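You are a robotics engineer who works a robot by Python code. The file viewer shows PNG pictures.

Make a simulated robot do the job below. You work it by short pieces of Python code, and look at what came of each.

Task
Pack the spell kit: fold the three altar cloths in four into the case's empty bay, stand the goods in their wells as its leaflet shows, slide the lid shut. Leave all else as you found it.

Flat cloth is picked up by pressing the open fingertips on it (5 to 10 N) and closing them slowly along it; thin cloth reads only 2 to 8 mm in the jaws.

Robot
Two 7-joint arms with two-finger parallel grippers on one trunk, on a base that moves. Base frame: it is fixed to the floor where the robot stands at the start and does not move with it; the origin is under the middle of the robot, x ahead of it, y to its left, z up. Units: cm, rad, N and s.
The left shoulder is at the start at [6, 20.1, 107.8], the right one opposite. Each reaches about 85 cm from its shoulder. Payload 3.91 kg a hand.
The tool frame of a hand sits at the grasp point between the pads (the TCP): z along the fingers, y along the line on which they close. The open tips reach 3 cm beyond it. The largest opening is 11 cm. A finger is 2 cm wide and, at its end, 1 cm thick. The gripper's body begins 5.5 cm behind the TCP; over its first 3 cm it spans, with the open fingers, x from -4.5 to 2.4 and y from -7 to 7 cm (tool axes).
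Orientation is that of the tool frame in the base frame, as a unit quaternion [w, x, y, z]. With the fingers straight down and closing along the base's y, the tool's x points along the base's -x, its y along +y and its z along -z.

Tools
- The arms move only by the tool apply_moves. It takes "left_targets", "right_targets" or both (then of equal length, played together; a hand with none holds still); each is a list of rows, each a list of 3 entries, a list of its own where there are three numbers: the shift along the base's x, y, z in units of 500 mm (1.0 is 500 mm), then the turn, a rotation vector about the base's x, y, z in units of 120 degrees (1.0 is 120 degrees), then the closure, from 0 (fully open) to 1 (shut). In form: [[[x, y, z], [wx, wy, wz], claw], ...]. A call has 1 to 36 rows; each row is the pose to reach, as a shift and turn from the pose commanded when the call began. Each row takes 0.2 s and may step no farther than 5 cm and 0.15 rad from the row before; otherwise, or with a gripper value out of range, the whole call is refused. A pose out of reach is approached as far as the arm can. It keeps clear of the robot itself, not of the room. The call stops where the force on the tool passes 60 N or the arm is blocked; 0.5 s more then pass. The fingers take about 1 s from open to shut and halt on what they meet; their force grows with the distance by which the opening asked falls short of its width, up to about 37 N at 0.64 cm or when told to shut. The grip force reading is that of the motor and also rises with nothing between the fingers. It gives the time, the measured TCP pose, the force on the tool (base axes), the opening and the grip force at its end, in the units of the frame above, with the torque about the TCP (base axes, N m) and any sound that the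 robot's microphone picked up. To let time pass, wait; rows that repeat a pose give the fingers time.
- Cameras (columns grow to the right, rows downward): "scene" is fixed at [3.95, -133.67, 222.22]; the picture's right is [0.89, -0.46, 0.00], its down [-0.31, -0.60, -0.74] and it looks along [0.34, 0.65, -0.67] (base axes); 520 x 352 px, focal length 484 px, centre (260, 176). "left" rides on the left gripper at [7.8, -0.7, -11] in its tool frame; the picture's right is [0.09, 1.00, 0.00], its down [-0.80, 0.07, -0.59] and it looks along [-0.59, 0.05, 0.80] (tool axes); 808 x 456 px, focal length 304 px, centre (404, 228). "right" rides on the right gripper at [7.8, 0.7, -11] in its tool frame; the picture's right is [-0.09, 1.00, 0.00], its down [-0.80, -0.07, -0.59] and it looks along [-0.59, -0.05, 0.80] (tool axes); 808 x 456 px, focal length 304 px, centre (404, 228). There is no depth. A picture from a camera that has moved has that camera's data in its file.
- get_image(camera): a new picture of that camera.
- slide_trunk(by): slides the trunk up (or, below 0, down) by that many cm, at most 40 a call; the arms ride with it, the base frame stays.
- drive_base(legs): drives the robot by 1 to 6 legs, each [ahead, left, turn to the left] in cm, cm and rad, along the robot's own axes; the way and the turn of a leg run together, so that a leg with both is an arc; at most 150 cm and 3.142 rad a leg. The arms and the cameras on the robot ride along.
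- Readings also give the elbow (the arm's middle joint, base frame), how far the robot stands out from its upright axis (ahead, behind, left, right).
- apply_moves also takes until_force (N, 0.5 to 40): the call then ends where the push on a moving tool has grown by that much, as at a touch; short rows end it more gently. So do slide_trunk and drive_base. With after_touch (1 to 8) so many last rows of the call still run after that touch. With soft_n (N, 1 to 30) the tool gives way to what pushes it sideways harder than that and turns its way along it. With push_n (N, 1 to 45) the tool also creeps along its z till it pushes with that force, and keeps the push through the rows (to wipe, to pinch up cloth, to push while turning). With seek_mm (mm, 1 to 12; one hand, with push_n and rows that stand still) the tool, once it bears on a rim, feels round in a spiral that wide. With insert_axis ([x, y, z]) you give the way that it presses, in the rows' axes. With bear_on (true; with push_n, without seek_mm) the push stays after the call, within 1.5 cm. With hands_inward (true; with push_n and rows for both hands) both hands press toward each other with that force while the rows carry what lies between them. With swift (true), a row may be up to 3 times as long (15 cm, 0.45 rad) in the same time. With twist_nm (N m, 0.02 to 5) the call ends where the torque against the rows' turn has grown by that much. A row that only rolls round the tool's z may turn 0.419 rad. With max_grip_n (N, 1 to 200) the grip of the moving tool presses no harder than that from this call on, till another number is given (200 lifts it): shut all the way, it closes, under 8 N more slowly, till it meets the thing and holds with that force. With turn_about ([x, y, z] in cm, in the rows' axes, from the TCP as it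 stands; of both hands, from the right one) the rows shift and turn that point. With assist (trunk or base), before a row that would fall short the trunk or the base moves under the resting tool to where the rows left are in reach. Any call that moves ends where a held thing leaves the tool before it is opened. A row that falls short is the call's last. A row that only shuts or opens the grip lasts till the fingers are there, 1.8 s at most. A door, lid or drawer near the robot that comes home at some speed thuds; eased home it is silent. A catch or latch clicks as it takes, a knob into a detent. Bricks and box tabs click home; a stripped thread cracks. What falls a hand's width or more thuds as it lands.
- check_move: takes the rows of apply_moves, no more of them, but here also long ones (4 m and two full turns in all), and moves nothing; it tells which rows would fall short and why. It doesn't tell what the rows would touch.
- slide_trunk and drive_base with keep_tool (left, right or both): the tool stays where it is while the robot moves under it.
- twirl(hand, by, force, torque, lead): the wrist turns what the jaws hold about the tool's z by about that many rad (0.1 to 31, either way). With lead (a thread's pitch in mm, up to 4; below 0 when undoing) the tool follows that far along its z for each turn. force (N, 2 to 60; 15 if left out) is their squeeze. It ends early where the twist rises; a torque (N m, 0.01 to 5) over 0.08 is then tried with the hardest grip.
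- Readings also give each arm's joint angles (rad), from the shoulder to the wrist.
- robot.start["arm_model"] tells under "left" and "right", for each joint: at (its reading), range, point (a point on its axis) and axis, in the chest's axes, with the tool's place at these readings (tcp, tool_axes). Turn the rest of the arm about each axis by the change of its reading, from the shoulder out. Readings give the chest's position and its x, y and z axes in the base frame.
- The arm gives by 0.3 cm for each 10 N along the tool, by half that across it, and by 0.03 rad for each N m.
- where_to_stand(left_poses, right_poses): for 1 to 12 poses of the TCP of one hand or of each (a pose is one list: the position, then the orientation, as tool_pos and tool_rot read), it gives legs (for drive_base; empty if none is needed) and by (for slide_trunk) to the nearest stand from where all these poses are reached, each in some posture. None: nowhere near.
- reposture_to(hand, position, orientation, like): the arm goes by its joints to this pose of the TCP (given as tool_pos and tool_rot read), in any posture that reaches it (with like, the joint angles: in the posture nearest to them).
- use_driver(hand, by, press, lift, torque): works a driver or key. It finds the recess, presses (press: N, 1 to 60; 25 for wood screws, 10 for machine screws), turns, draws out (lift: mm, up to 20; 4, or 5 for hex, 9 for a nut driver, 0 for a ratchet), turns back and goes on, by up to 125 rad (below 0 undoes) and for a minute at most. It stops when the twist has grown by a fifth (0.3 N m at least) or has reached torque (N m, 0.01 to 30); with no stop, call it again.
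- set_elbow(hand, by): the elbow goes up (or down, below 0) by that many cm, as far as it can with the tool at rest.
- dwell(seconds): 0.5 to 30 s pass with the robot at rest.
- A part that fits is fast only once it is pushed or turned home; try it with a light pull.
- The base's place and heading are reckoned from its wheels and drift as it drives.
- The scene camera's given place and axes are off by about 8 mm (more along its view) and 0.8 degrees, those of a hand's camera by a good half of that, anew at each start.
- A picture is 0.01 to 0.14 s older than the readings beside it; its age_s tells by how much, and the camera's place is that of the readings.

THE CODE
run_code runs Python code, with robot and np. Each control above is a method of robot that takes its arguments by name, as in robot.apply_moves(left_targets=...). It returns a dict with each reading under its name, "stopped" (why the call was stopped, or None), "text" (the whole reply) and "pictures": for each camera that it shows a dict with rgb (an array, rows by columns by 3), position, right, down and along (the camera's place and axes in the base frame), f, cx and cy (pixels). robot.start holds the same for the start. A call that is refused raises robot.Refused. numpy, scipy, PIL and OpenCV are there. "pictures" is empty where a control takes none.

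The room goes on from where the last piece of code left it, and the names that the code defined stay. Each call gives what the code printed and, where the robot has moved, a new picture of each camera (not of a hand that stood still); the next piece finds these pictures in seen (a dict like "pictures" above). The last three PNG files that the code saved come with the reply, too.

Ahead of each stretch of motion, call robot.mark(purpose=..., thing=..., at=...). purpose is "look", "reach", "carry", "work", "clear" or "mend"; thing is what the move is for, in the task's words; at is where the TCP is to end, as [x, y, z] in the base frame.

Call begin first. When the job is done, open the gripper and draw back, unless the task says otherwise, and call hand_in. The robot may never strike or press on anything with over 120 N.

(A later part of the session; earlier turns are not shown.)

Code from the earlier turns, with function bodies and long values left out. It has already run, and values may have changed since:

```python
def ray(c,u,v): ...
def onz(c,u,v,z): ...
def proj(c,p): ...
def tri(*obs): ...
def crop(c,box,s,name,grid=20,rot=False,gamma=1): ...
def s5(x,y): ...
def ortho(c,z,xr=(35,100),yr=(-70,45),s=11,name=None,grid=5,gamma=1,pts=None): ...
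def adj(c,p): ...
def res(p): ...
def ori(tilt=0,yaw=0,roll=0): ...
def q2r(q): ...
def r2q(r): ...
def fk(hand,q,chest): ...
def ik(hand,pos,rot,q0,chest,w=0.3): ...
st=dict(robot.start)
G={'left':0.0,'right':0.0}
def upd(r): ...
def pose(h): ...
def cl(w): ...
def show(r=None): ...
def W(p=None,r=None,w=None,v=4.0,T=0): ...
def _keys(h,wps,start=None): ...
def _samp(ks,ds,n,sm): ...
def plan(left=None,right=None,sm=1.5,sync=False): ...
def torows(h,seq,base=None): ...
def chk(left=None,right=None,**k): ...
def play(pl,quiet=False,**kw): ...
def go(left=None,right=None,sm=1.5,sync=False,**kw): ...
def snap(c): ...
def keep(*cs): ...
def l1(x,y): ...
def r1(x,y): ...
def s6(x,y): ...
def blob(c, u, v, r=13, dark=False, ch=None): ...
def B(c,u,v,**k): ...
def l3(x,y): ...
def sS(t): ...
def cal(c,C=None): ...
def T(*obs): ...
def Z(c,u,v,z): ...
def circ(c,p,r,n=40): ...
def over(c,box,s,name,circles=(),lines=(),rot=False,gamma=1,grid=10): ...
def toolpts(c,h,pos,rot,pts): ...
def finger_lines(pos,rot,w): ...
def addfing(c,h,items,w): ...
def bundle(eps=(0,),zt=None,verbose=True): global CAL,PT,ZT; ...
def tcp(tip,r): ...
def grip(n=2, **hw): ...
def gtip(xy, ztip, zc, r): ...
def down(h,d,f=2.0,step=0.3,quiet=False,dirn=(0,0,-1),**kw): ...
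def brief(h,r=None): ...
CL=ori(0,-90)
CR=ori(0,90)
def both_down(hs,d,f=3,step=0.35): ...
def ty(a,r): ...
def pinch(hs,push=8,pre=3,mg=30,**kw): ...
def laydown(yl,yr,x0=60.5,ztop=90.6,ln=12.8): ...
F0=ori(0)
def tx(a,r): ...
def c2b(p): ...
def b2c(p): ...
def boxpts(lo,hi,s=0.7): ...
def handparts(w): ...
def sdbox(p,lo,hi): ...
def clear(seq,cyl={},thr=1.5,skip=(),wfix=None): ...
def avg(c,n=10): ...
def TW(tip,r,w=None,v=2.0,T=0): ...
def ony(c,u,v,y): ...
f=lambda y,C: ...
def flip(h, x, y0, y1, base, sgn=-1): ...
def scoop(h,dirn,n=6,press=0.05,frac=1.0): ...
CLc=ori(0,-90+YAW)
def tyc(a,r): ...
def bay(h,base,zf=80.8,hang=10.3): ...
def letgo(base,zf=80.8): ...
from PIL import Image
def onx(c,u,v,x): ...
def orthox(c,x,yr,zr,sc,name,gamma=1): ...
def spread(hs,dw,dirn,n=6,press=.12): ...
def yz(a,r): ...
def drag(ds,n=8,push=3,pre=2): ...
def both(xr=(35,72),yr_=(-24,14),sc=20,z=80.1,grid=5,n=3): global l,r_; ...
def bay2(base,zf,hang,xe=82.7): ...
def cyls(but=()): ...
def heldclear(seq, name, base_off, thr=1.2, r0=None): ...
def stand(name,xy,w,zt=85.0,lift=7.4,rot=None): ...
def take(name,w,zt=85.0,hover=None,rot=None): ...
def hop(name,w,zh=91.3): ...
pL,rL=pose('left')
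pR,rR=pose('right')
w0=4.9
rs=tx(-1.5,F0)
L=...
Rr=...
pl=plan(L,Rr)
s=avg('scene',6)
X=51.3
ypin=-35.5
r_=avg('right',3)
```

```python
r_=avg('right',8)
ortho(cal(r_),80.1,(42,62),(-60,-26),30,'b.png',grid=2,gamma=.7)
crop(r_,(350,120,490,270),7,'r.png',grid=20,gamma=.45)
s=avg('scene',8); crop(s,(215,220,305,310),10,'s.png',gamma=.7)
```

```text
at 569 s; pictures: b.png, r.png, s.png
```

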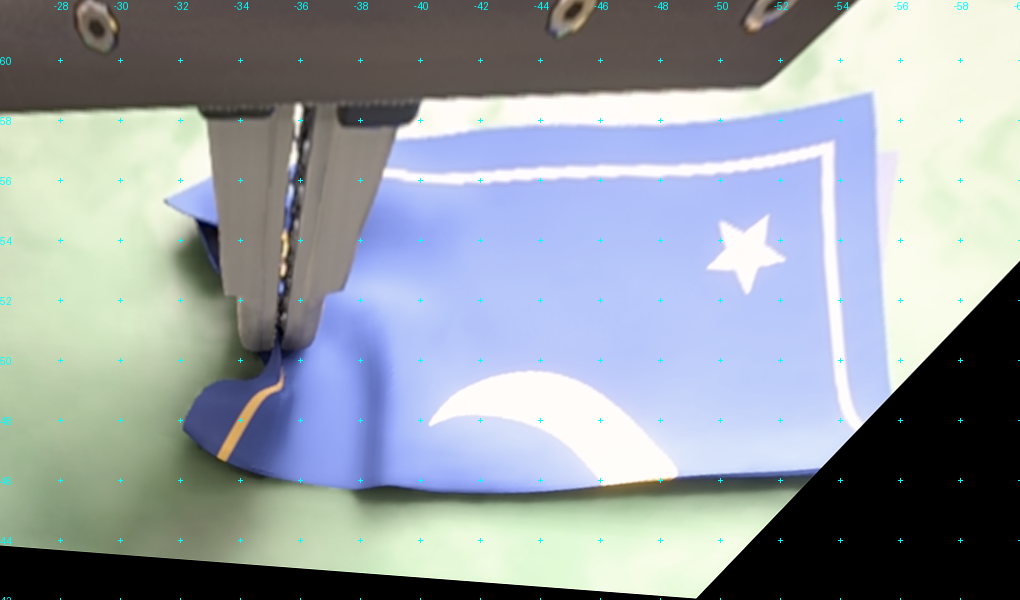

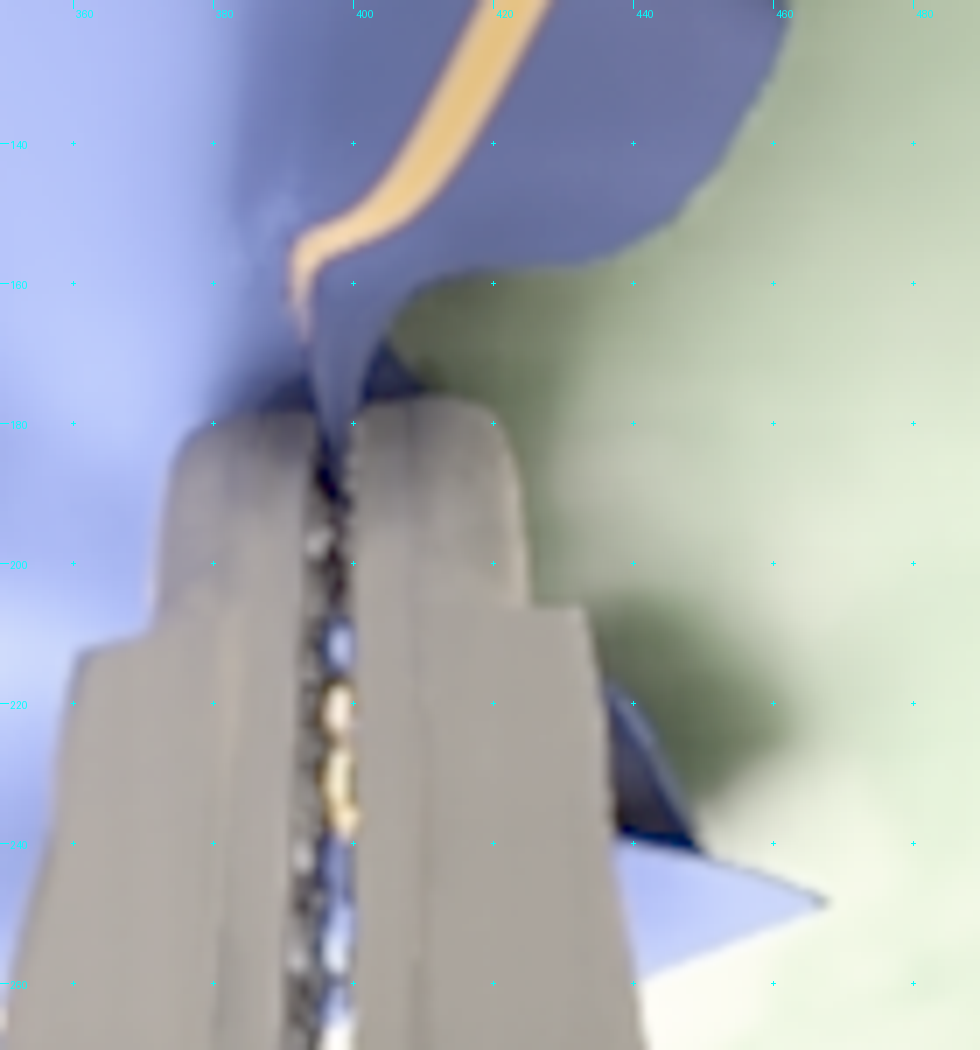

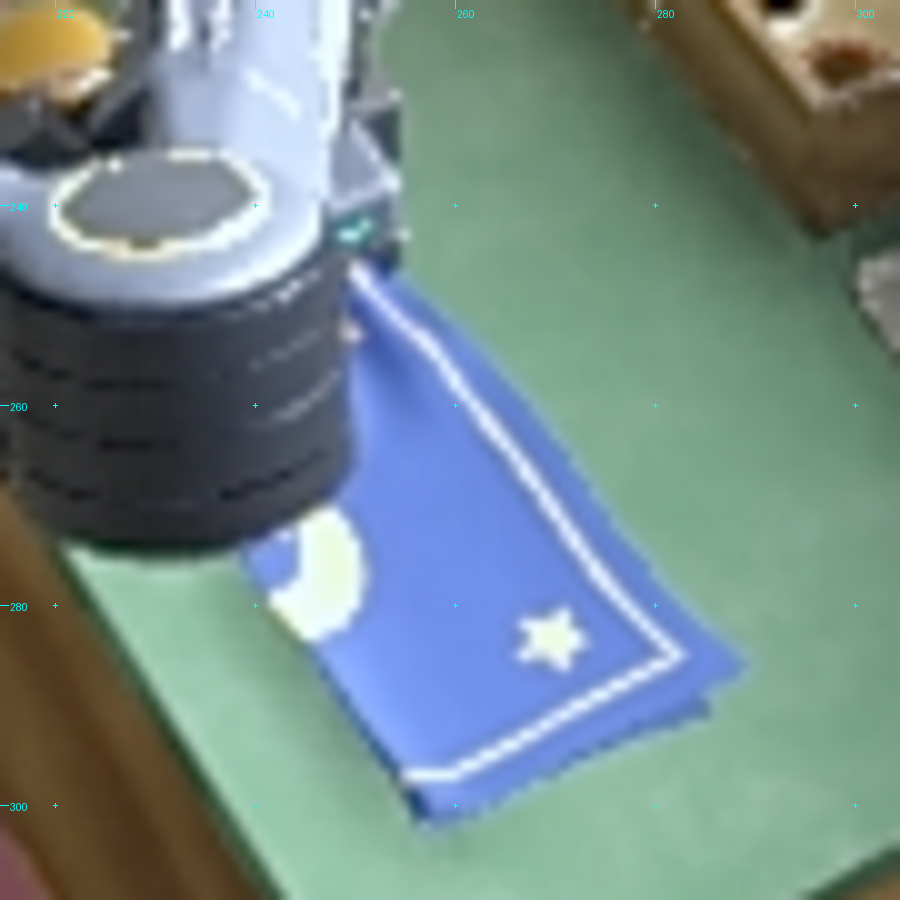

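```python
robot.mark(purpose='work',thing='blue altar cloth: second fold',at=[X,-54.9,84.3])
p,rr=pose('right')
r=go(None,[TW([X,-35.2,80.6],F0,v=1.5,T=2),TW([X,-36.2,83.6],F0,v=1.3)])
r_=avg('right',5)
crop(r_,(250,60,520,290),4,'r.png',grid=20,gamma=.6)
```

```text
t 571.0 stopped: None
  left [46.98 20.03 98.98] z [ 0. -0. -1.] y [1. 0. 0.] F [-0.2, 0.3, 0.1] w 2.88 gf 0.0 q [-0.16  0.18 -0.46  2.03 -0.33  0.88 -1.67] elb [22.8, 17.9, 139.4]
  right [ 51.32 -36.46  86.32] z [-0. -0. -1.] y [ 0.01  1.   -0.  ] F [0.0, 0.0, -0.1] w 0.19 gf 36.8 q [ 0.9   0.97  1.08  2.03 -1.4   1.2   0.96] elb [34.3, -60.0, 118.19]
  > right joints allow a turn about the tool's z of: [2.094, -3.84]
  > robot x, y, heading: [11.27, -13.13, 0.006]
  > chest position: [11.19, -12.79, 107.81]
  > stops so far: 1
at 571 s; pictures: scene, right, r.png
```

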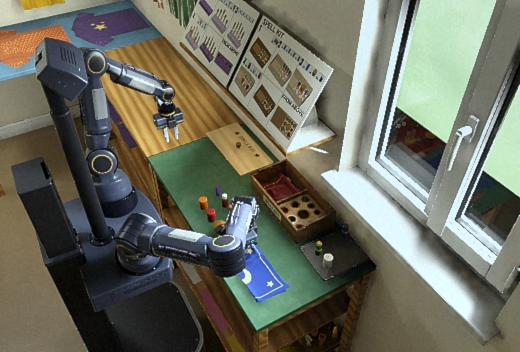

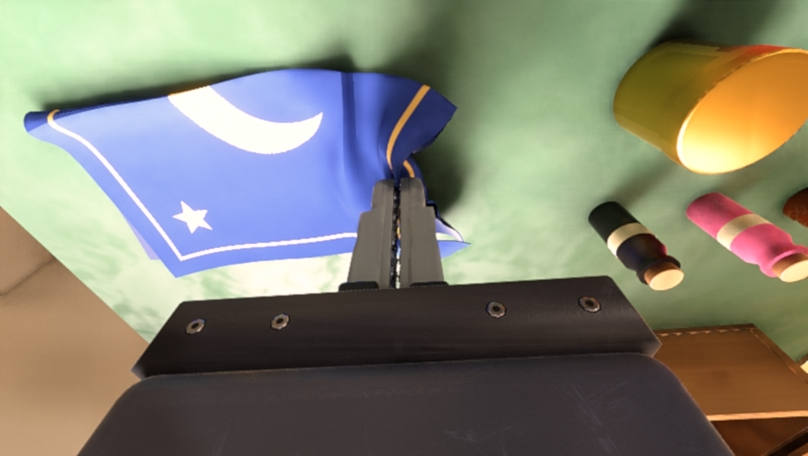

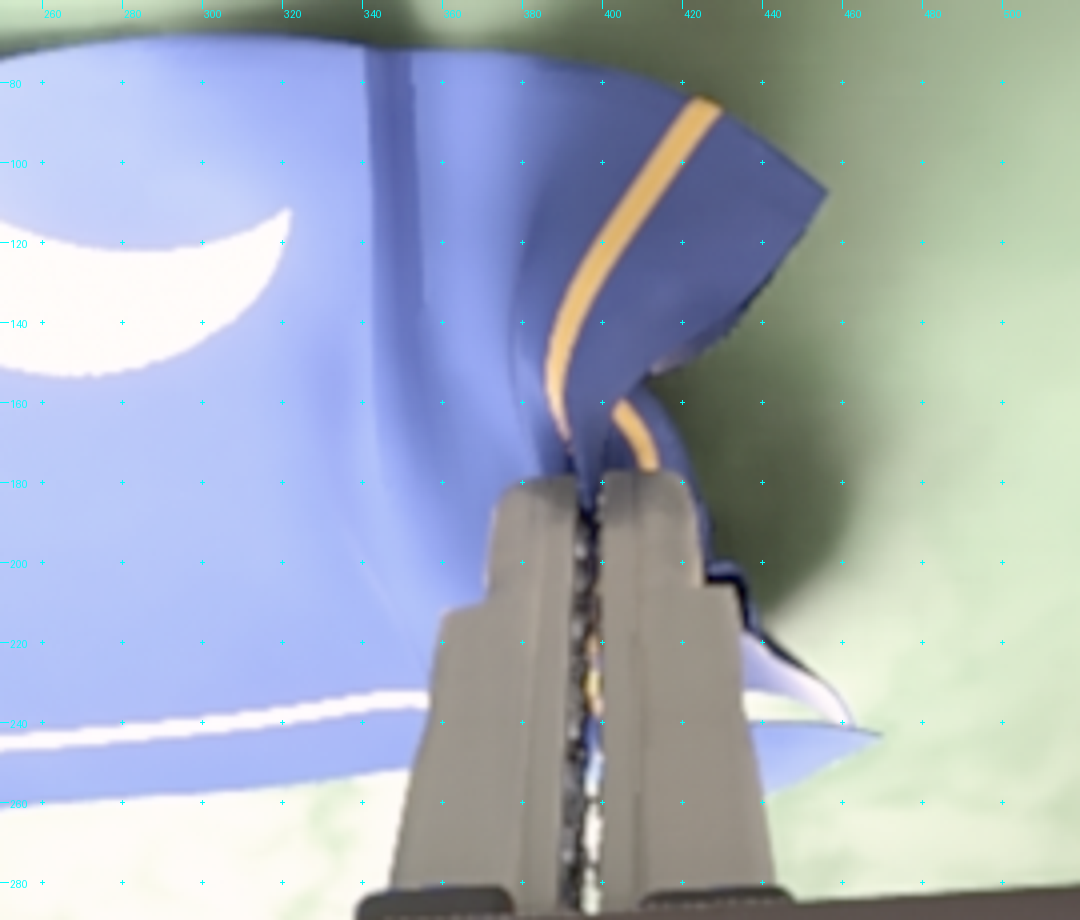

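```python
r=go(None,[TW([X,-39.3,85.7],tx(6,F0),v=1.3)])
r_=avg('right',5)
crop(r_,(250,60,560,290),3.5,'r.png',grid=20,gamma=.6)
```

```text
t 572.3 stopped: None
  left [46.98 20.02 98.99] z [ 0. -0. -1.] y [1. 0. 0.] F [-0.2, 0.4, -0.1] w 2.88 gf 0.0 q [-0.16  0.18 -0.46  2.03 -0.33  0.88 -1.67] elb [22.8, 17.9, 139.4]
  right [ 51.27 -39.59  88.73] z [-0.    0.1  -0.99] y [-0.    0.99  0.1 ] F [0.0, 0.3, -0.1] w 0.19 gf 37.1 q [ 1.08  0.92  1.19  2.   -1.25  1.18  0.73] elb [29.7, -62.1, 119.1]
  > right joints allow a turn about the tool's z of: [4.189, -3.665]
  > robot x, y, heading: [11.27, -13.14, 0.006]
  > chest position: [11.17, -12.81, 107.81]
  > stops so far: 1
at 572 s; pictures: scene, right, r.png
```

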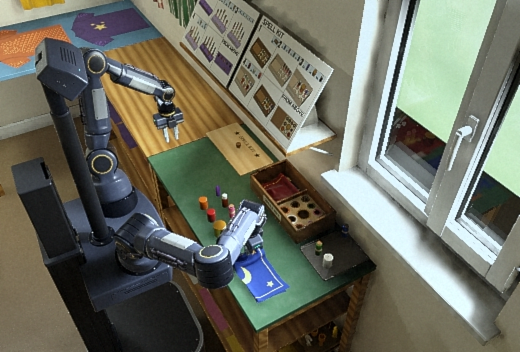

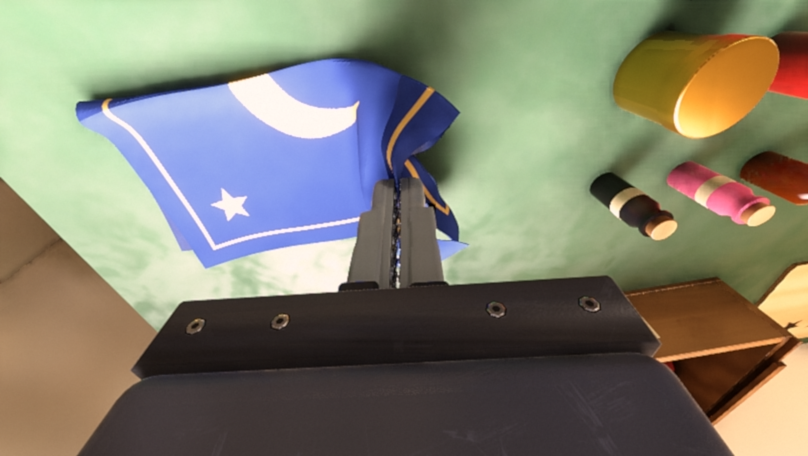

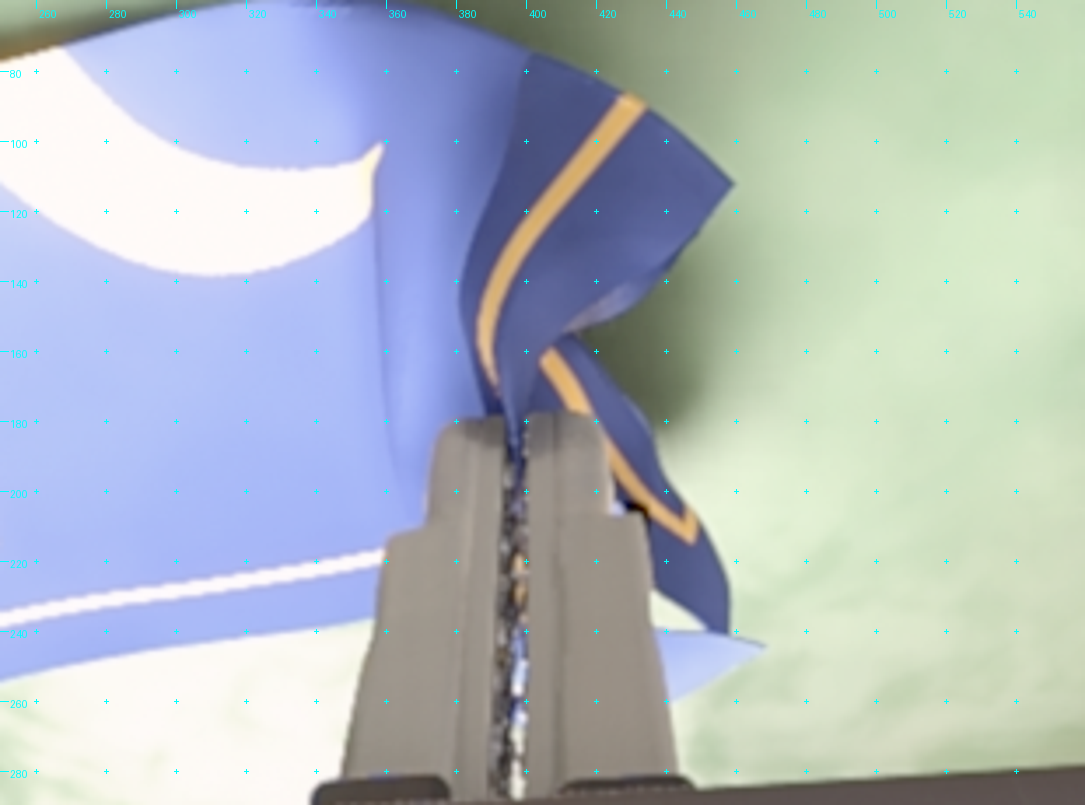

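```python
fl=flip('right',X,-35.2,-52.3,F0)[3:]
r=go(None,fl)
r_=avg('right',3); ortho(cal(r_),80.3,(40,66),(-64,-36),30,'b.png',grid=2)
s=avg('scene',6); crop(s,(215,230,305,320),9,'s.png',gamma=.7)
```

```text
t 575.4 stopped: None
  left [46.97 19.98 98.98] z [ 0. -0. -1.] y [1. 0. 0.] F [-0.1, 0.2, 0.0] w 2.88 gf 0.1 q [-0.16  0.17 -0.46  2.03 -0.33  0.88 -1.67] elb [22.7, 17.9, 139.3]
  right [ 51.29 -54.08  84.26] z [-0.    0.58 -0.82] y [-0.    0.82  0.58] F [0.7, 0.8, 0.1] w 0.19 gf 37.3 q [ 1.46  1.22  1.32  1.48 -0.92  1.39 -0.11] elb [20.7, -66.5, 107.7]
  > right joints allow a turn about the tool's z of: [4.363, -2.967]
  > robot x, y, heading: [11.27, -13.14, 0.006]
  > chest position: [11.16, -12.84, 107.63]
  > stops so far: 1
at 575 s; pictures: scene, right, b.png, s.png
```

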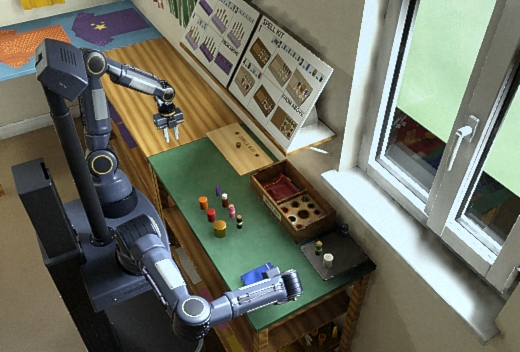

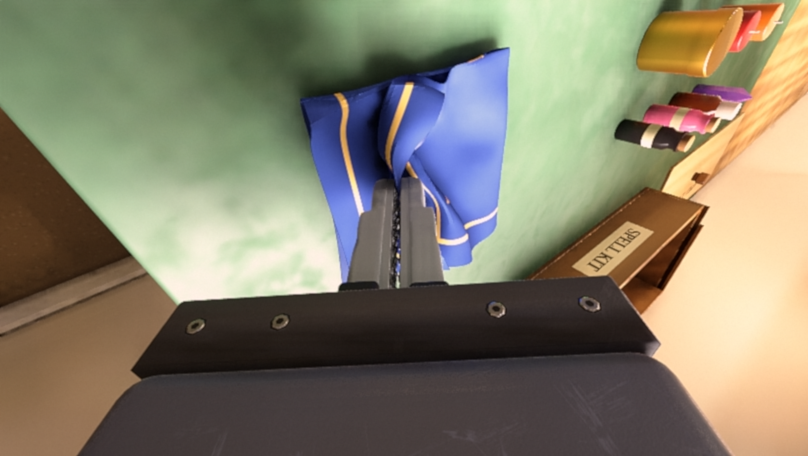

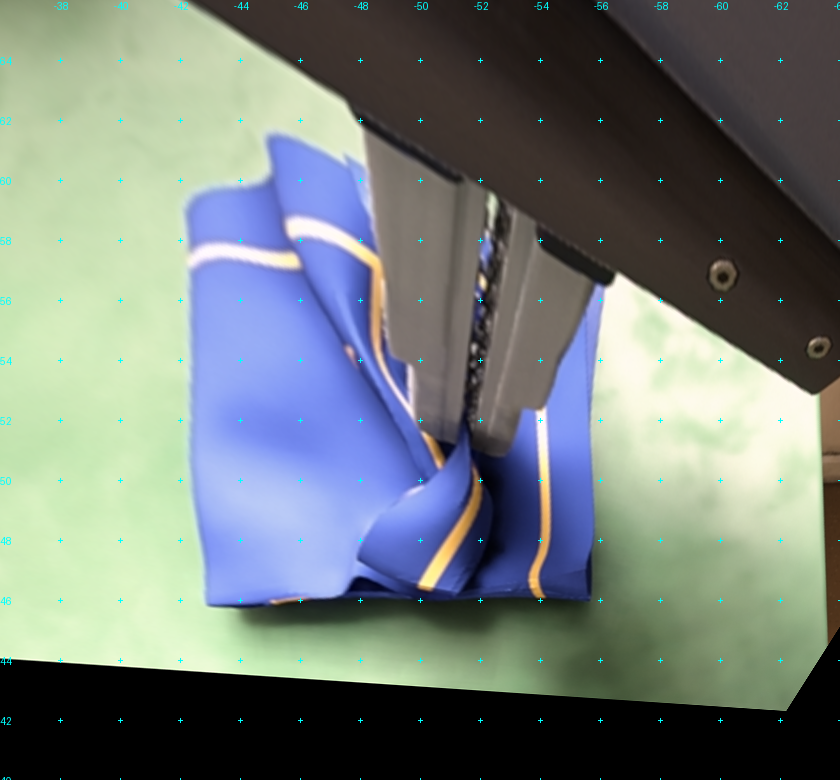

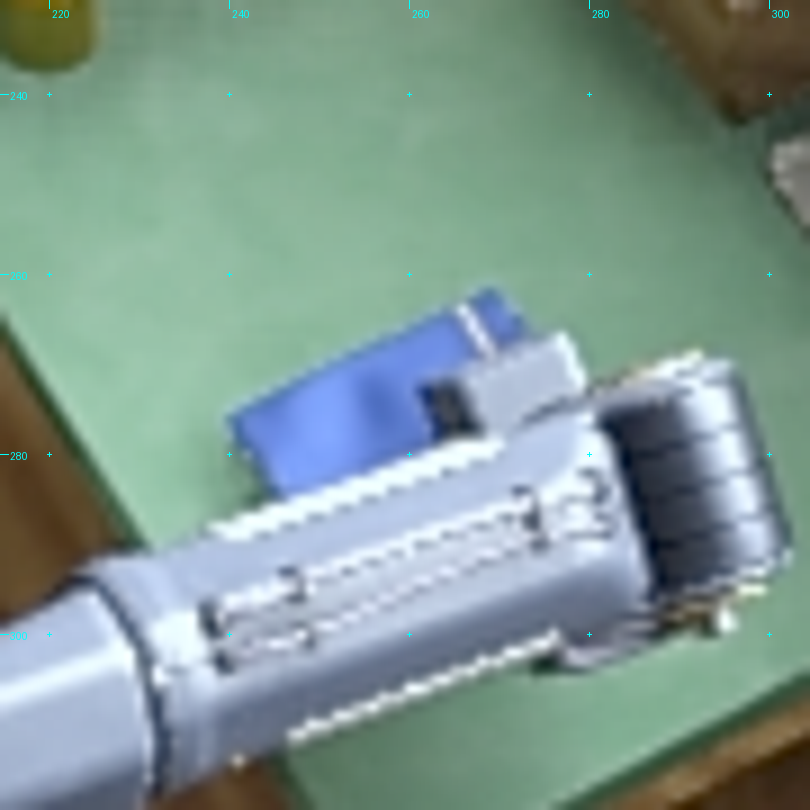

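```python
robot.mark(purpose='clear',thing='blue altar cloth: let go of the second fold',at=[X,-52,90])
p,rr=pose('right')
R1=[W(p+[0,-.2,.2],None,1.5,T=2.5),W(p+[0,-5,.2],None,1.8,v=1.2),W(p+[0,-5,4.5],tx(25,F0),v=2),W([X,-50,90],tx(5,F0),3.5,v=2.5)]
chk(right=R1)
r=go(None,R1)
r_=avg('right',3); ortho(cal(r_),80.5,(40,66),(-64,-36),30,'b.png',grid=2)
s=avg('scene',6); crop(s,(215,230,305,320),9,'s.png',gamma=.7)
```

```text
14 rows: every row is in reach
t 579.2 stopped: None
  left [46.98 20.01 98.99] z [ 0. -0. -1.] y [1. 0. 0.] F [-0.1, -0.1, 0.0] w 2.88 gf 0.1 q [-0.16  0.18 -0.46  2.03 -0.33  0.88 -1.67] elb [22.8, 17.9, 139.4]
  right [ 51.28 -50.    89.98] z [ 0.    0.09 -1.  ] y [-0.    1.    0.09] F [0.1, 0.0, 0.0] w 3.6 gf 0.0 q [ 1.31  0.88  1.27  1.86 -1.2   1.25  0.4 ] elb [23.8, -64.0, 119.3]
  > right joints allow a turn about the tool's z of: [4.363, -3.491]
  > robot x, y, heading: [11.27, -13.14, 0.006]
  > chest position: [11.17, -12.82, 107.77]
  > stops so far: 1
at 579 s; pictures: scene, right, b.png, s.png
```

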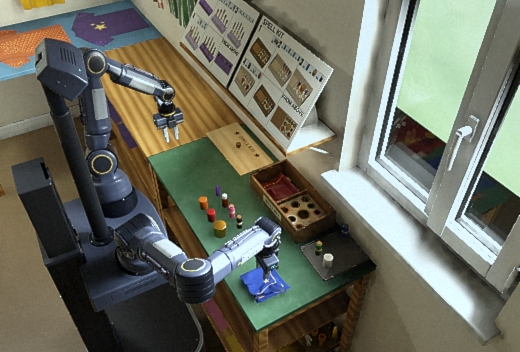

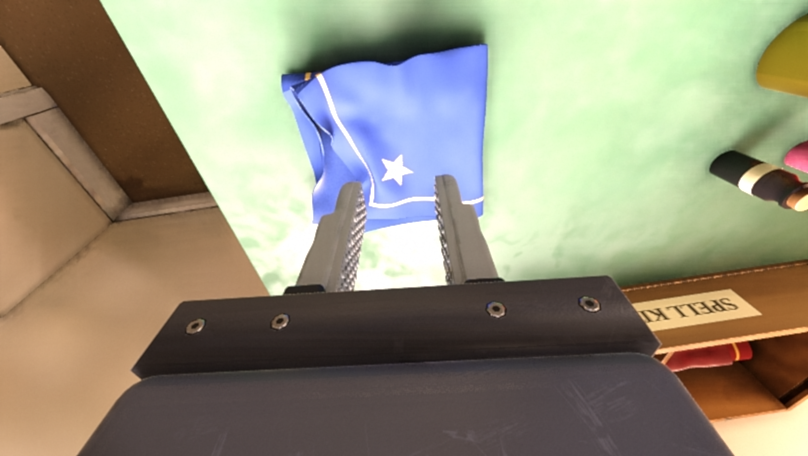

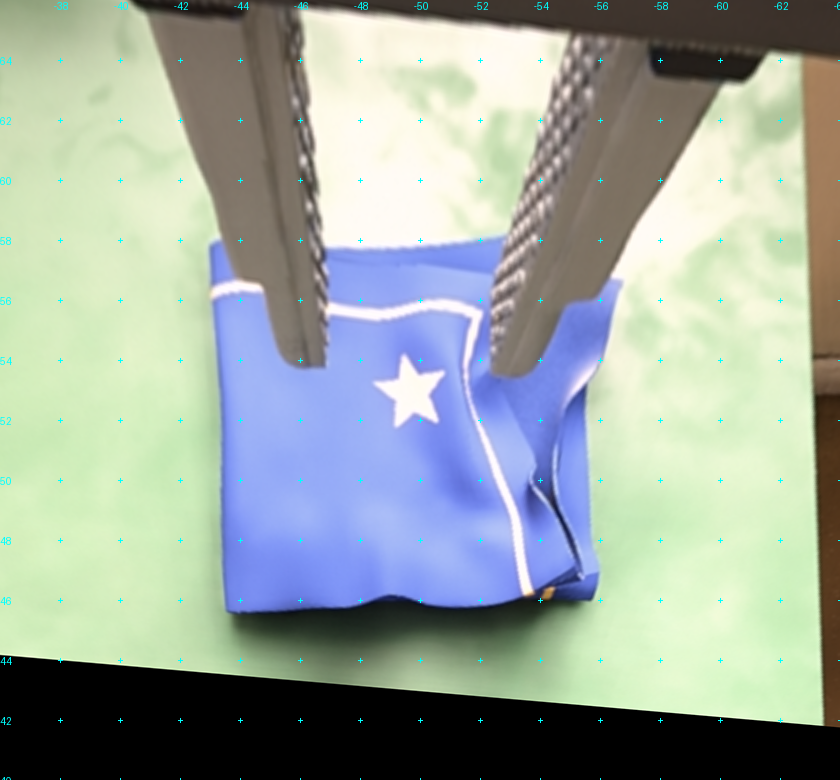

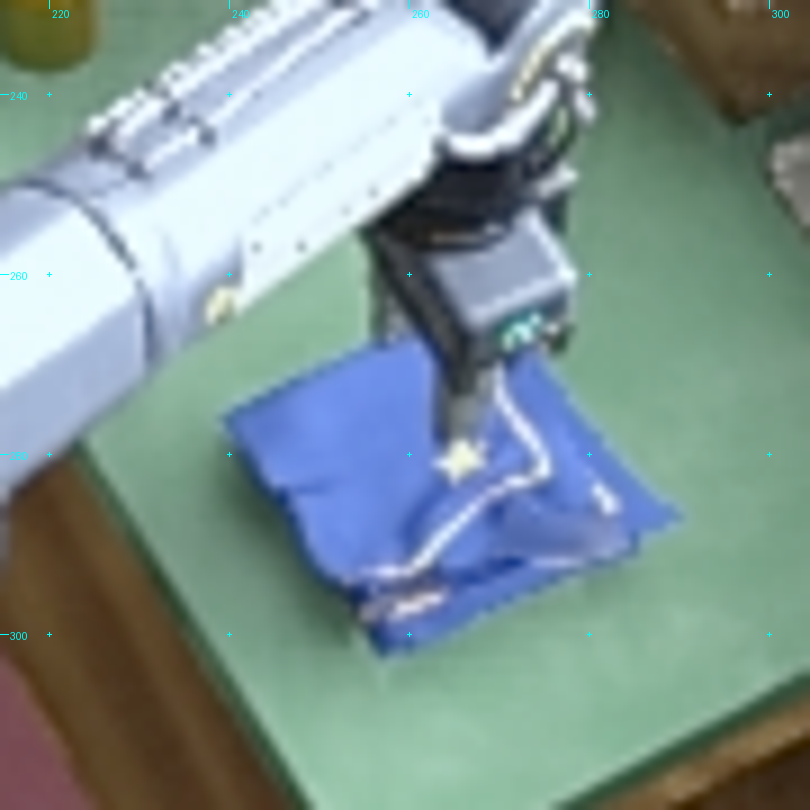

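```python
X=51.7; rs=tx(-1.2,F0)
robot.mark(purpose='reach',thing='blue altar cloth: folded packet',at=[X,-44.2,83.2])
r=go(None,[W([X,-44.2,88],rs,3.5,v=2.2),W([X,-44.2,84.4],rs,v=1.3)],quiet=True)
r=down('right',1.6,f=2.5,step=.25,quiet=True); brief('right')
r_=avg('right',2); crop(r_,(240,60,520,290),3,'r0.png',grid=20)
robot.mark(purpose='work',thing='blue altar cloth: pinch the packet at its crease',at=[X,-45.7,83.1])
r=scoop('right',(0,-1,0),n=7,press=.2); brief('right')
r_=avg('right',2); crop(r_,(240,60,520,290),3,'r.png',grid=20)
p,rr=pose('right')
lift=[W(p+[0,0,.5],T=1.5),TW([X,-46.3,84],F0,v=1.5),TW([X,-49,88.5],F0,v=1.6),TW([X+.3,-51.5,93],F0,v=1.8),TW([55,-45,98],yz(-30,F0),v=2.2),TW([60,-26,101.5],yz(-70,F0),v=3),TW([64,-14.4,100.5],tyc(18,CLc),v=2.5)]
enter,lay,lg=bay2(CLc,82.6,10.3)
chk(right=lift+enter+lay)
print(clear(plan(None,lift+enter+lay)['right'],cyls(),skip=('table',),thr=2.5))
```

```text
right t 583.2 [ 51.75 -44.13  83.22] F [-0.1, 0.0, 0.6] w 3.6 gf 0.4 | stopped in row 7 (right hand): the force on the tool changed by as much as was asked; the commanded pose now lies on the row's line, as far along as the tool got
right t 585.8 [ 51.75 -45.49  83.29] F [0.3, 4.8, 7.1] w 0.87 gf 24.7 | None
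45 rows: every row is in reach
{('body', 'shelf'): (1.28, 21), ('wrist', 'shelf'): (2.44, 37)}
at 586 s; pictures: scene, right, r0.png, r.png
```

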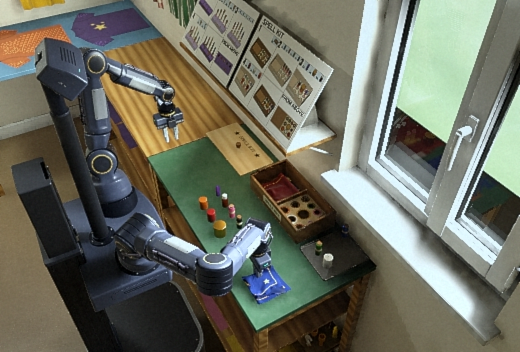

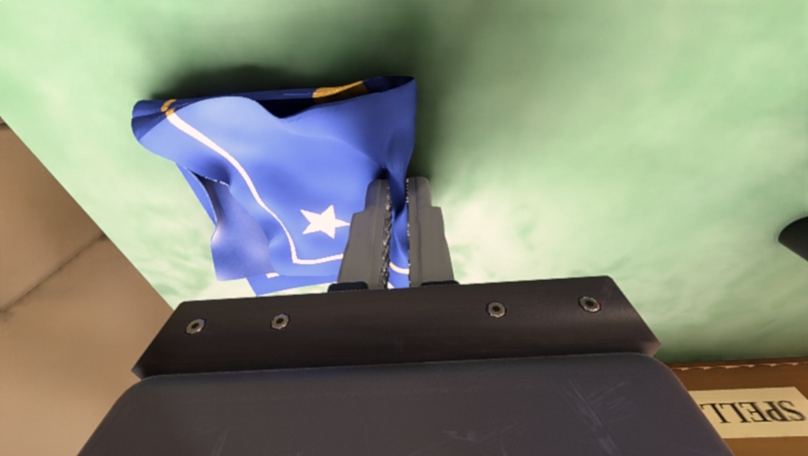

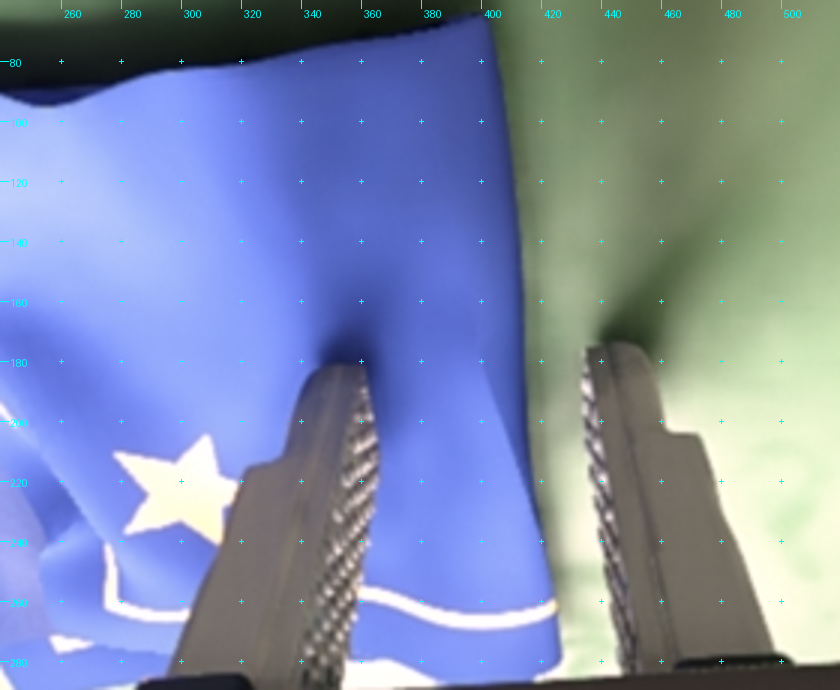

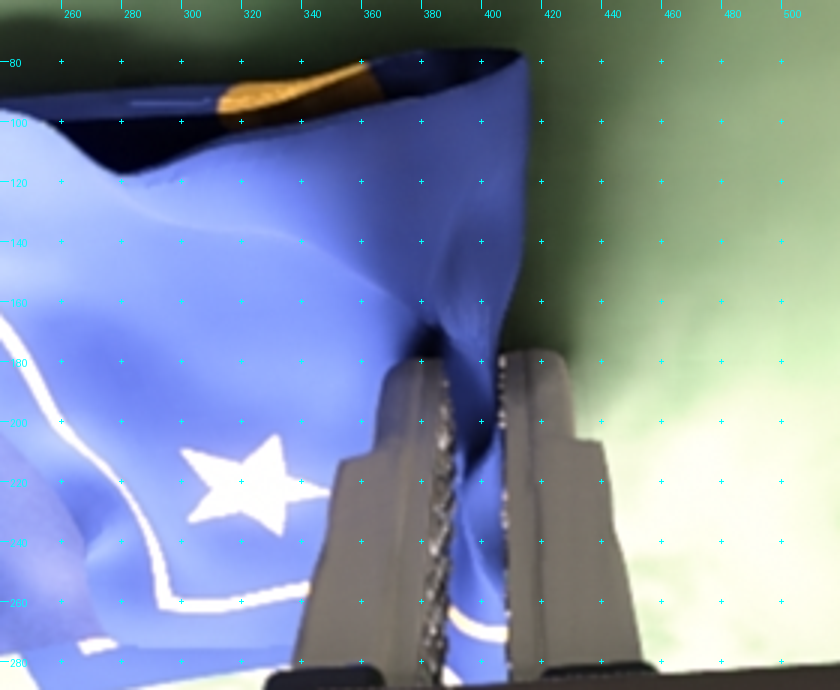

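```python
lift[-2]=TW([59,-26,101],yz(-70,ty(4,F0)),v=3); lift[-1]=TW([63,-14.4,100.2],tyc(21,CLc),v=2.5)
print(clear(plan(None,lift+enter+lay)['right'],cyls(),skip=('table',),thr=2.5))
robot.mark(purpose='carry',thing='blue altar cloth: to the bay',at=[81.8,-14.3,87.2])
r=go(None,lift)
s=avg('scene',6); crop(s,(200,140,300,240),9,'s.png',gamma=.7)
```

```text
{('body', 'shelf'): (1.83, 29), ('wrist', 'shelf'): (2.43, 37)}
t 592.2 stopped: None
  left [46.98 20.1  98.95] z [ 0. -0. -1.] y [1. 0. 0.] F [-0.2, 0.2, 0.2] w 2.88 gf 0.1 q [-0.16  0.17 -0.46  2.03 -0.33  0.88 -1.67] elb [22.7, 17.9, 139.3]
  right [ 61.87 -14.76 102.69] z [ 0.35  0.01 -0.94] y [0.94 0.03 0.35] F [0.7, 0.5, -1.1] w 0.65 gf 16.9 q [ 0.07  0.81  0.89  1.66 -1.22  1.19  2.76] elb [41.4, -42.5, 129.1]
  > right joints allow a turn about the tool's z of: [0.349, -5.76]
  > robot x, y, heading: [11.27, -13.14, 0.006]
  > chest position: [11.22, -12.71, 107.71]
  > stops so far: 1
at 592 s; pictures: scene, right, s.png
```

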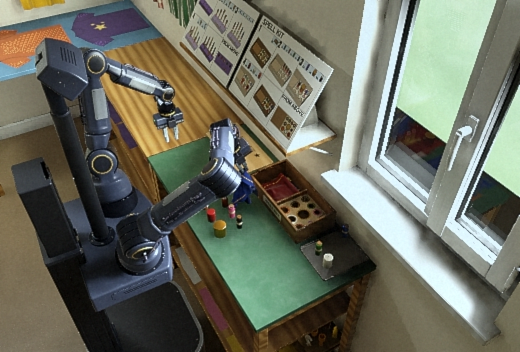

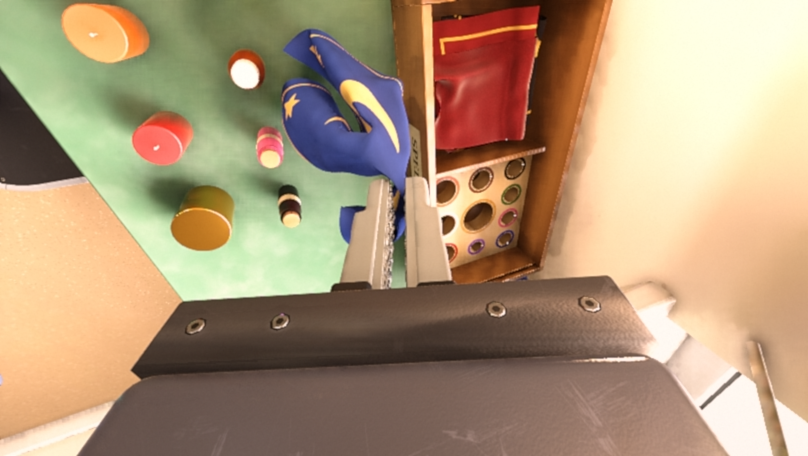

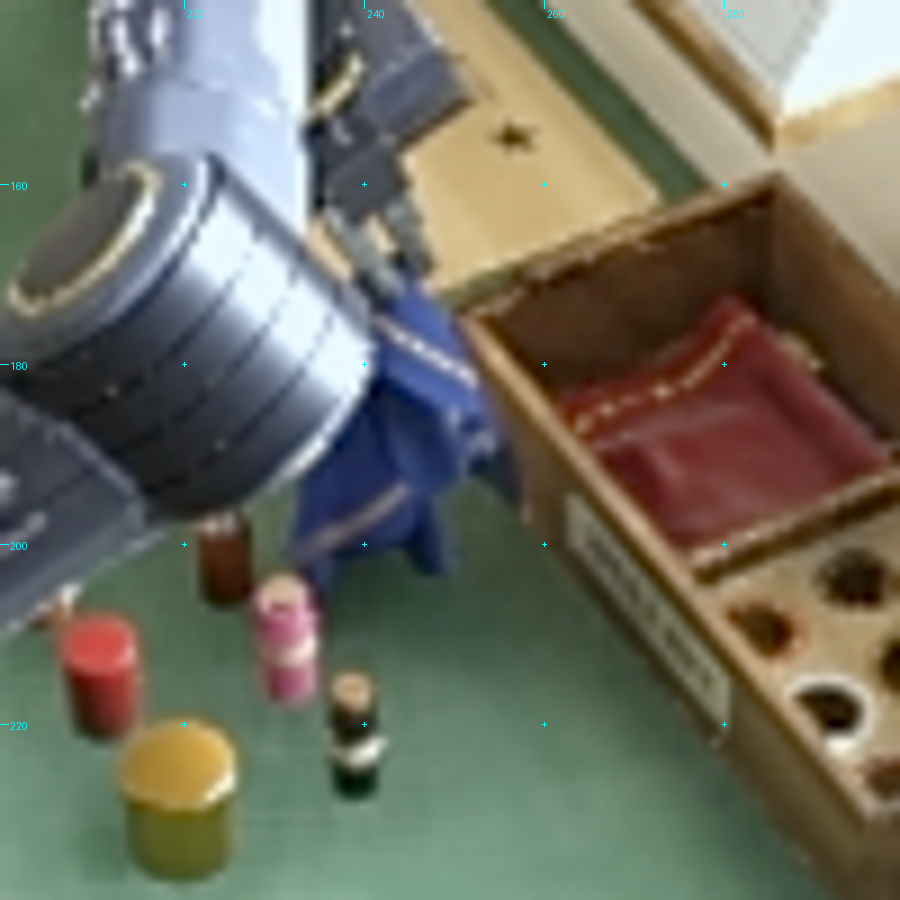

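```python
r_=avg('right',6); crop(r_,(240,0,480,290),3.5,'r.png',grid=20,gamma=.6)
s=avg('scene',12); crop(s,(222,160,268,215),18,'s.png',gamma=.5,grid=10)
print(cal(r_)['position'], proj(cal(r_),np.array([[63,-14.7,z] for z in (100,97,94,91,88,0)])).round())
print(st['text'][:1500])
```

```text
[ 58.72884818  -6.81731705 113.05690324] [[402. 196.]
 [385. 173.]
 [372. 155.]
 [361. 141.]
 [353. 130.]
 [291.  47.]]
time_s: 592.2
left_tool_pos: [46.98, 20.1, 98.95]
left_tool_rot: [0.002, 0.707, 0.707, -0.001]
left_force: [-0.2, 0.2, 0.2]
left_ft_torque: [-0.04, -0.03, -0.01]
left_width: 2.88
left_finger_force: 0.1
left_joint angles: [-0.159, 0.171, -0.464, 2.028, -0.328, 0.88, -1.669]
left_elbow: [22.7, 17.9, 139.3]
right_tool_pos: [61.87, -14.76, 102.69]
right_tool_rot: [0.121, 0.684, 0.708, 0.127]
right_force: [0.7, 0.5, -1.1]
right_ft_torque: [-0.07, 0.06, -0.02]
right_width: 0.65
right_finger_force: 16.9
right_joint angles: [0.068, 0.808, 0.888, 1.658, -1.223, 1.19, 2.761]
right_elbow: [41.4, -42.5, 129.1]
right joints allow a turn about the tool's z of: [0.349, -5.76]
trunk travel left (down, up): [-52.2, 6.8]
robot x, y, heading: [11.27, -13.14, 0.006]
stands out: [54.0, 29.0, 43.0, 37.0]
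chest position: [11.22, -12.71, 107.71]
chest axes: [[1.0, 0.0004, -0.0018], [-0.0004, 1.0, -0.0005], [0.0018, 0.0005, 1.0]]
stops so far: 1
at 595 s; pictures: r.png, s.png
```

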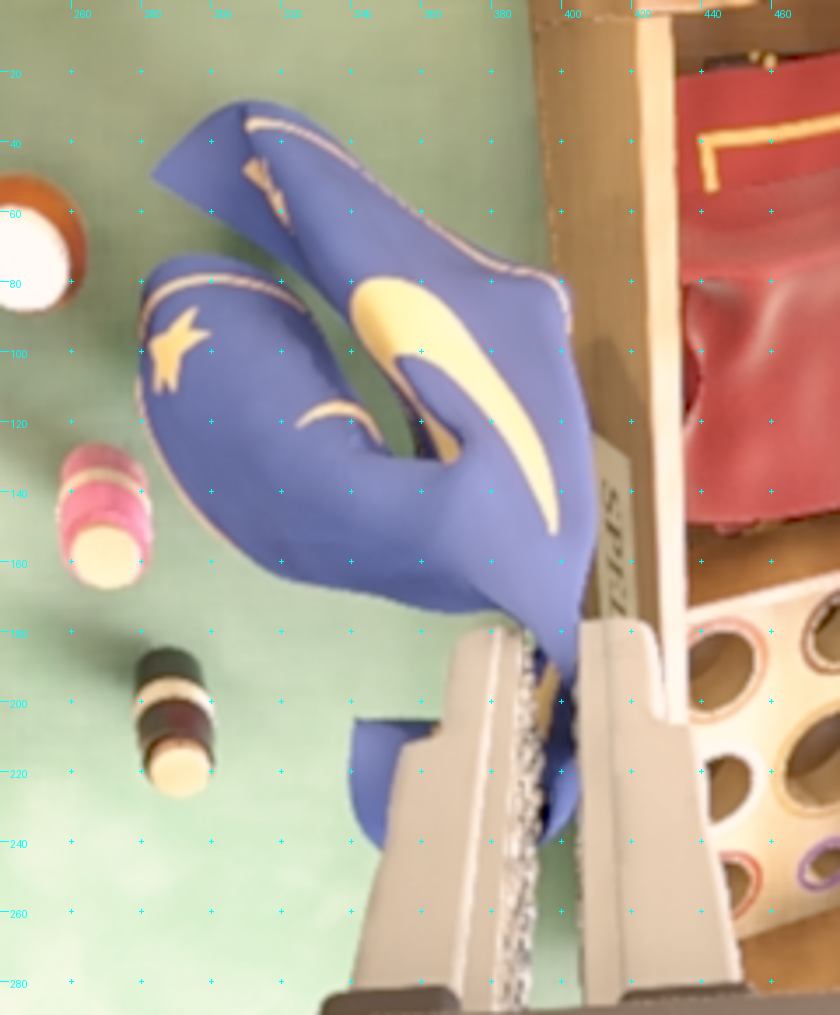

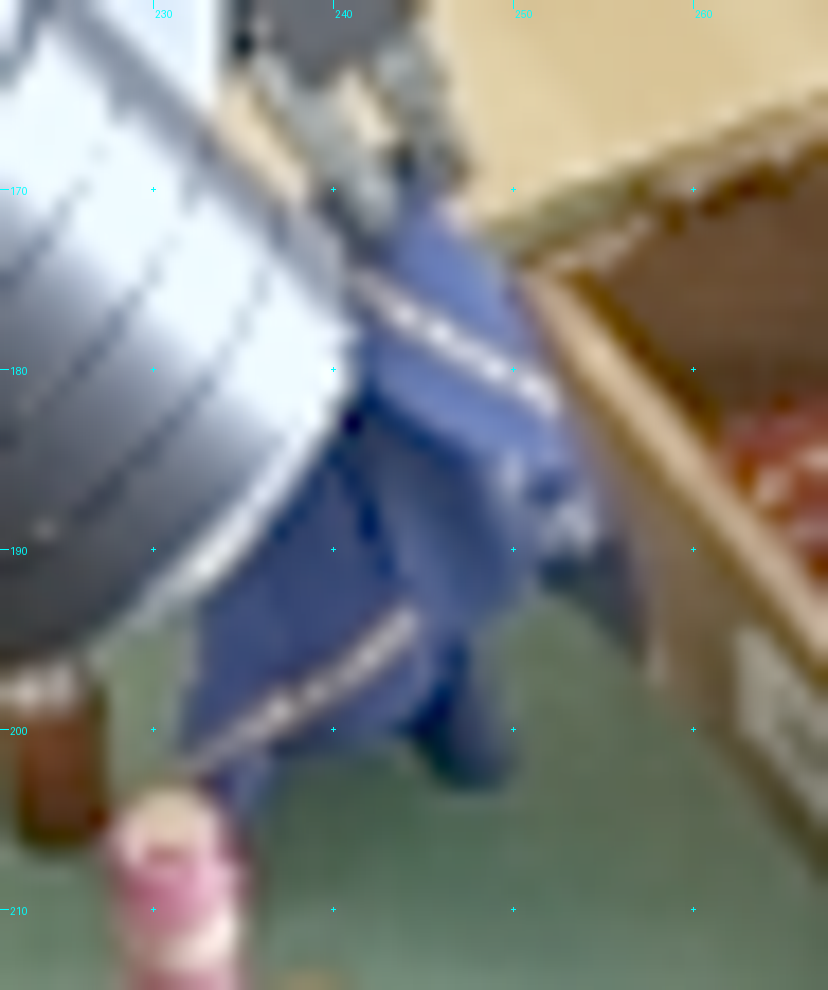

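```python
for a in [(248,203),(234,205),(231.5,202.5),(257,196)]:
    for b in [(283,50),(310,29),(283,80),(341,206),(400,85)]:
        P_,e=T((s,*a),(r_,*b))
        if e[0]<.9: print(a,b,P_,e)
print('stars', T((s,252,188),(r_,316,53)))
print('crystal px',proj(cal(r_),np.array([[56,-3.5,80],[56,-3.5,85.3]])), proj(cal(s),np.array([[56,-3.5,80],[56,-3.5,85.3]])))
l=avg('left',3); Image.fromarray(l['rgb']).save('l.png')
crop(s,(185,165,275,245),10,'s.png',gamma=.6,grid=10)
```

```text
(248, 203) (341, 206) [ 60.85 -21.05  88.85] [0.1, 0.1]
(234, 205) (283, 50) [59.77 -9.64 77.49] [0.5, 0.5]
(234, 205) (310, 29) [61.84 -7.84 75.  ] [0.64, 0.64]
(234, 205) (283, 80) [ 58.95 -11.78  79.95] [0.36, 0.36]
(231.5, 202.5) (283, 50) [59.33 -9.36 79.01] [0.05, 0.05]
(231.5, 202.5) (283, 80) [ 58.55 -11.42  81.35] [0.08, 0.08]
(257, 196) (400, 85) [ 69.37 -13.09  81.43] [0.22, 0.22]
stars (array([ 64.65, -10.47,  84.95]), [3.26, 3.26])
crystal px [[216.0884892  -33.88719138]
 [204.80306099 -44.96330656]] [[217.67970178 194.515274  ]
 [216.95841222 185.32948344]]
at 595 s; pictures: l.png, s.png
```

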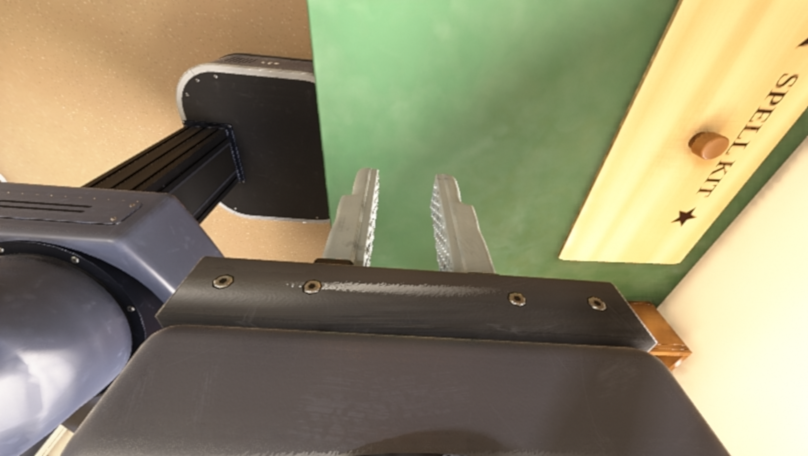

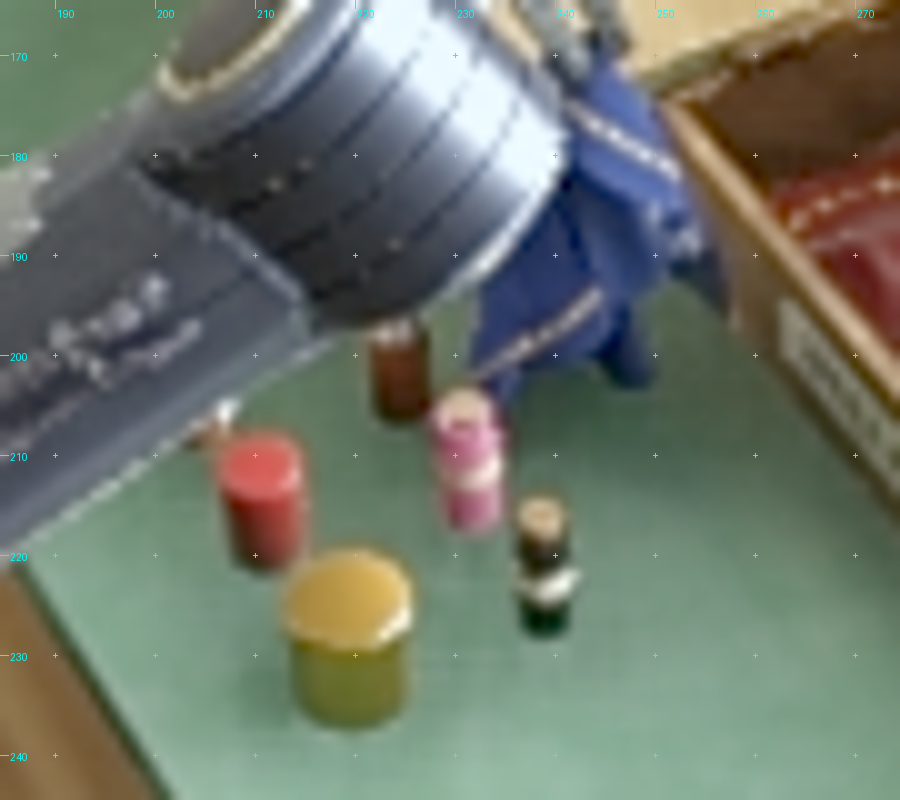

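```python
R1=[TW([63.3,-14.5,104],tyc(24,CLc),v=1.5),TW([63,-15,108.5],tyc(28,CLc),v=1.5),TW([60,-30,109],yz(-60,ty(10,F0)),v=2.2),TW([50,-44,106],F0,v=2.2),TW([44,-44,103.5],F0,v=1.8)]
print(clear(plan(None,R1)['right'],cyls(),skip=('table',),thr=4)); chk(right=R1); print(G)
```

```text
{('body', 'shelf'): (1.85, 12)}
26 rows: every row is in reach
{'left': 0.7272727272727273, 'right': 1.0}
at 595 s; pictures: scene
```

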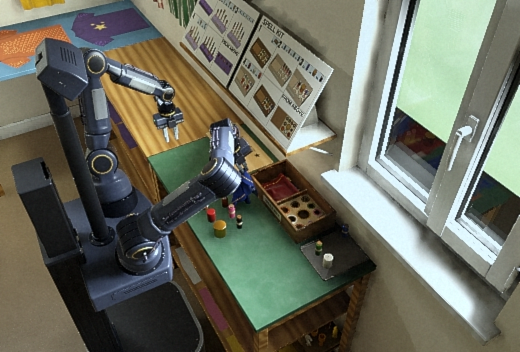

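```python
R1=[TW([63.1,-14.5,104],tyc(25,CLc),v=1.5),TW([62,-15,108.7],tyc(29,CLc),v=1.5),TW([57,-30,109],ty(18,yz(-65,F0)),v=2.2),TW([49,-44,106],F0,v=2.2),TW([44,-44,103.5],F0,v=1.8)]
print(clear(plan(None,R1)['right'],cyls(),skip=('table',),thr=5))
robot.mark(purpose='mend',thing='blue altar cloth: back to the free table',at=[44,-44,106.5])
r=go(None,R1)
s=avg('scene',8); crop(s,(180,160,320,310),7,'s.png',gamma=.7,grid=20)
```

```text
{('body', 'shelf'): (3.5, 3)}
t 601.4 stopped: None
  left [46.99 20.03 98.97] z [ 0. -0. -1.] y [1. 0. 0.] F [-0.1, 0.2, 0.0] w 2.88 gf 0.0 q [-0.16  0.18 -0.46  2.03 -0.33  0.88 -1.67] elb [22.9, 17.9, 139.4]
  right [ 44.02 -43.91 106.54] z [ 0.    0.01 -1.  ] y [0.   1.   0.01] F [0.2, 0.1, -0.2] w 0.71 gf 18.9 q [ 1.58  0.56  1.88  2.01 -0.85  1.52  0.53] elb [16.8, -59.6, 128.6]
  > right joints allow a turn about the tool's z of: [2.793, -3.84]
  > robot x, y, heading: [11.27, -13.14, 0.006]
  > chest position: [11.14, -12.79, 107.84]
  > stops so far: 1
at 602 s; pictures: scene, right, s.png
```

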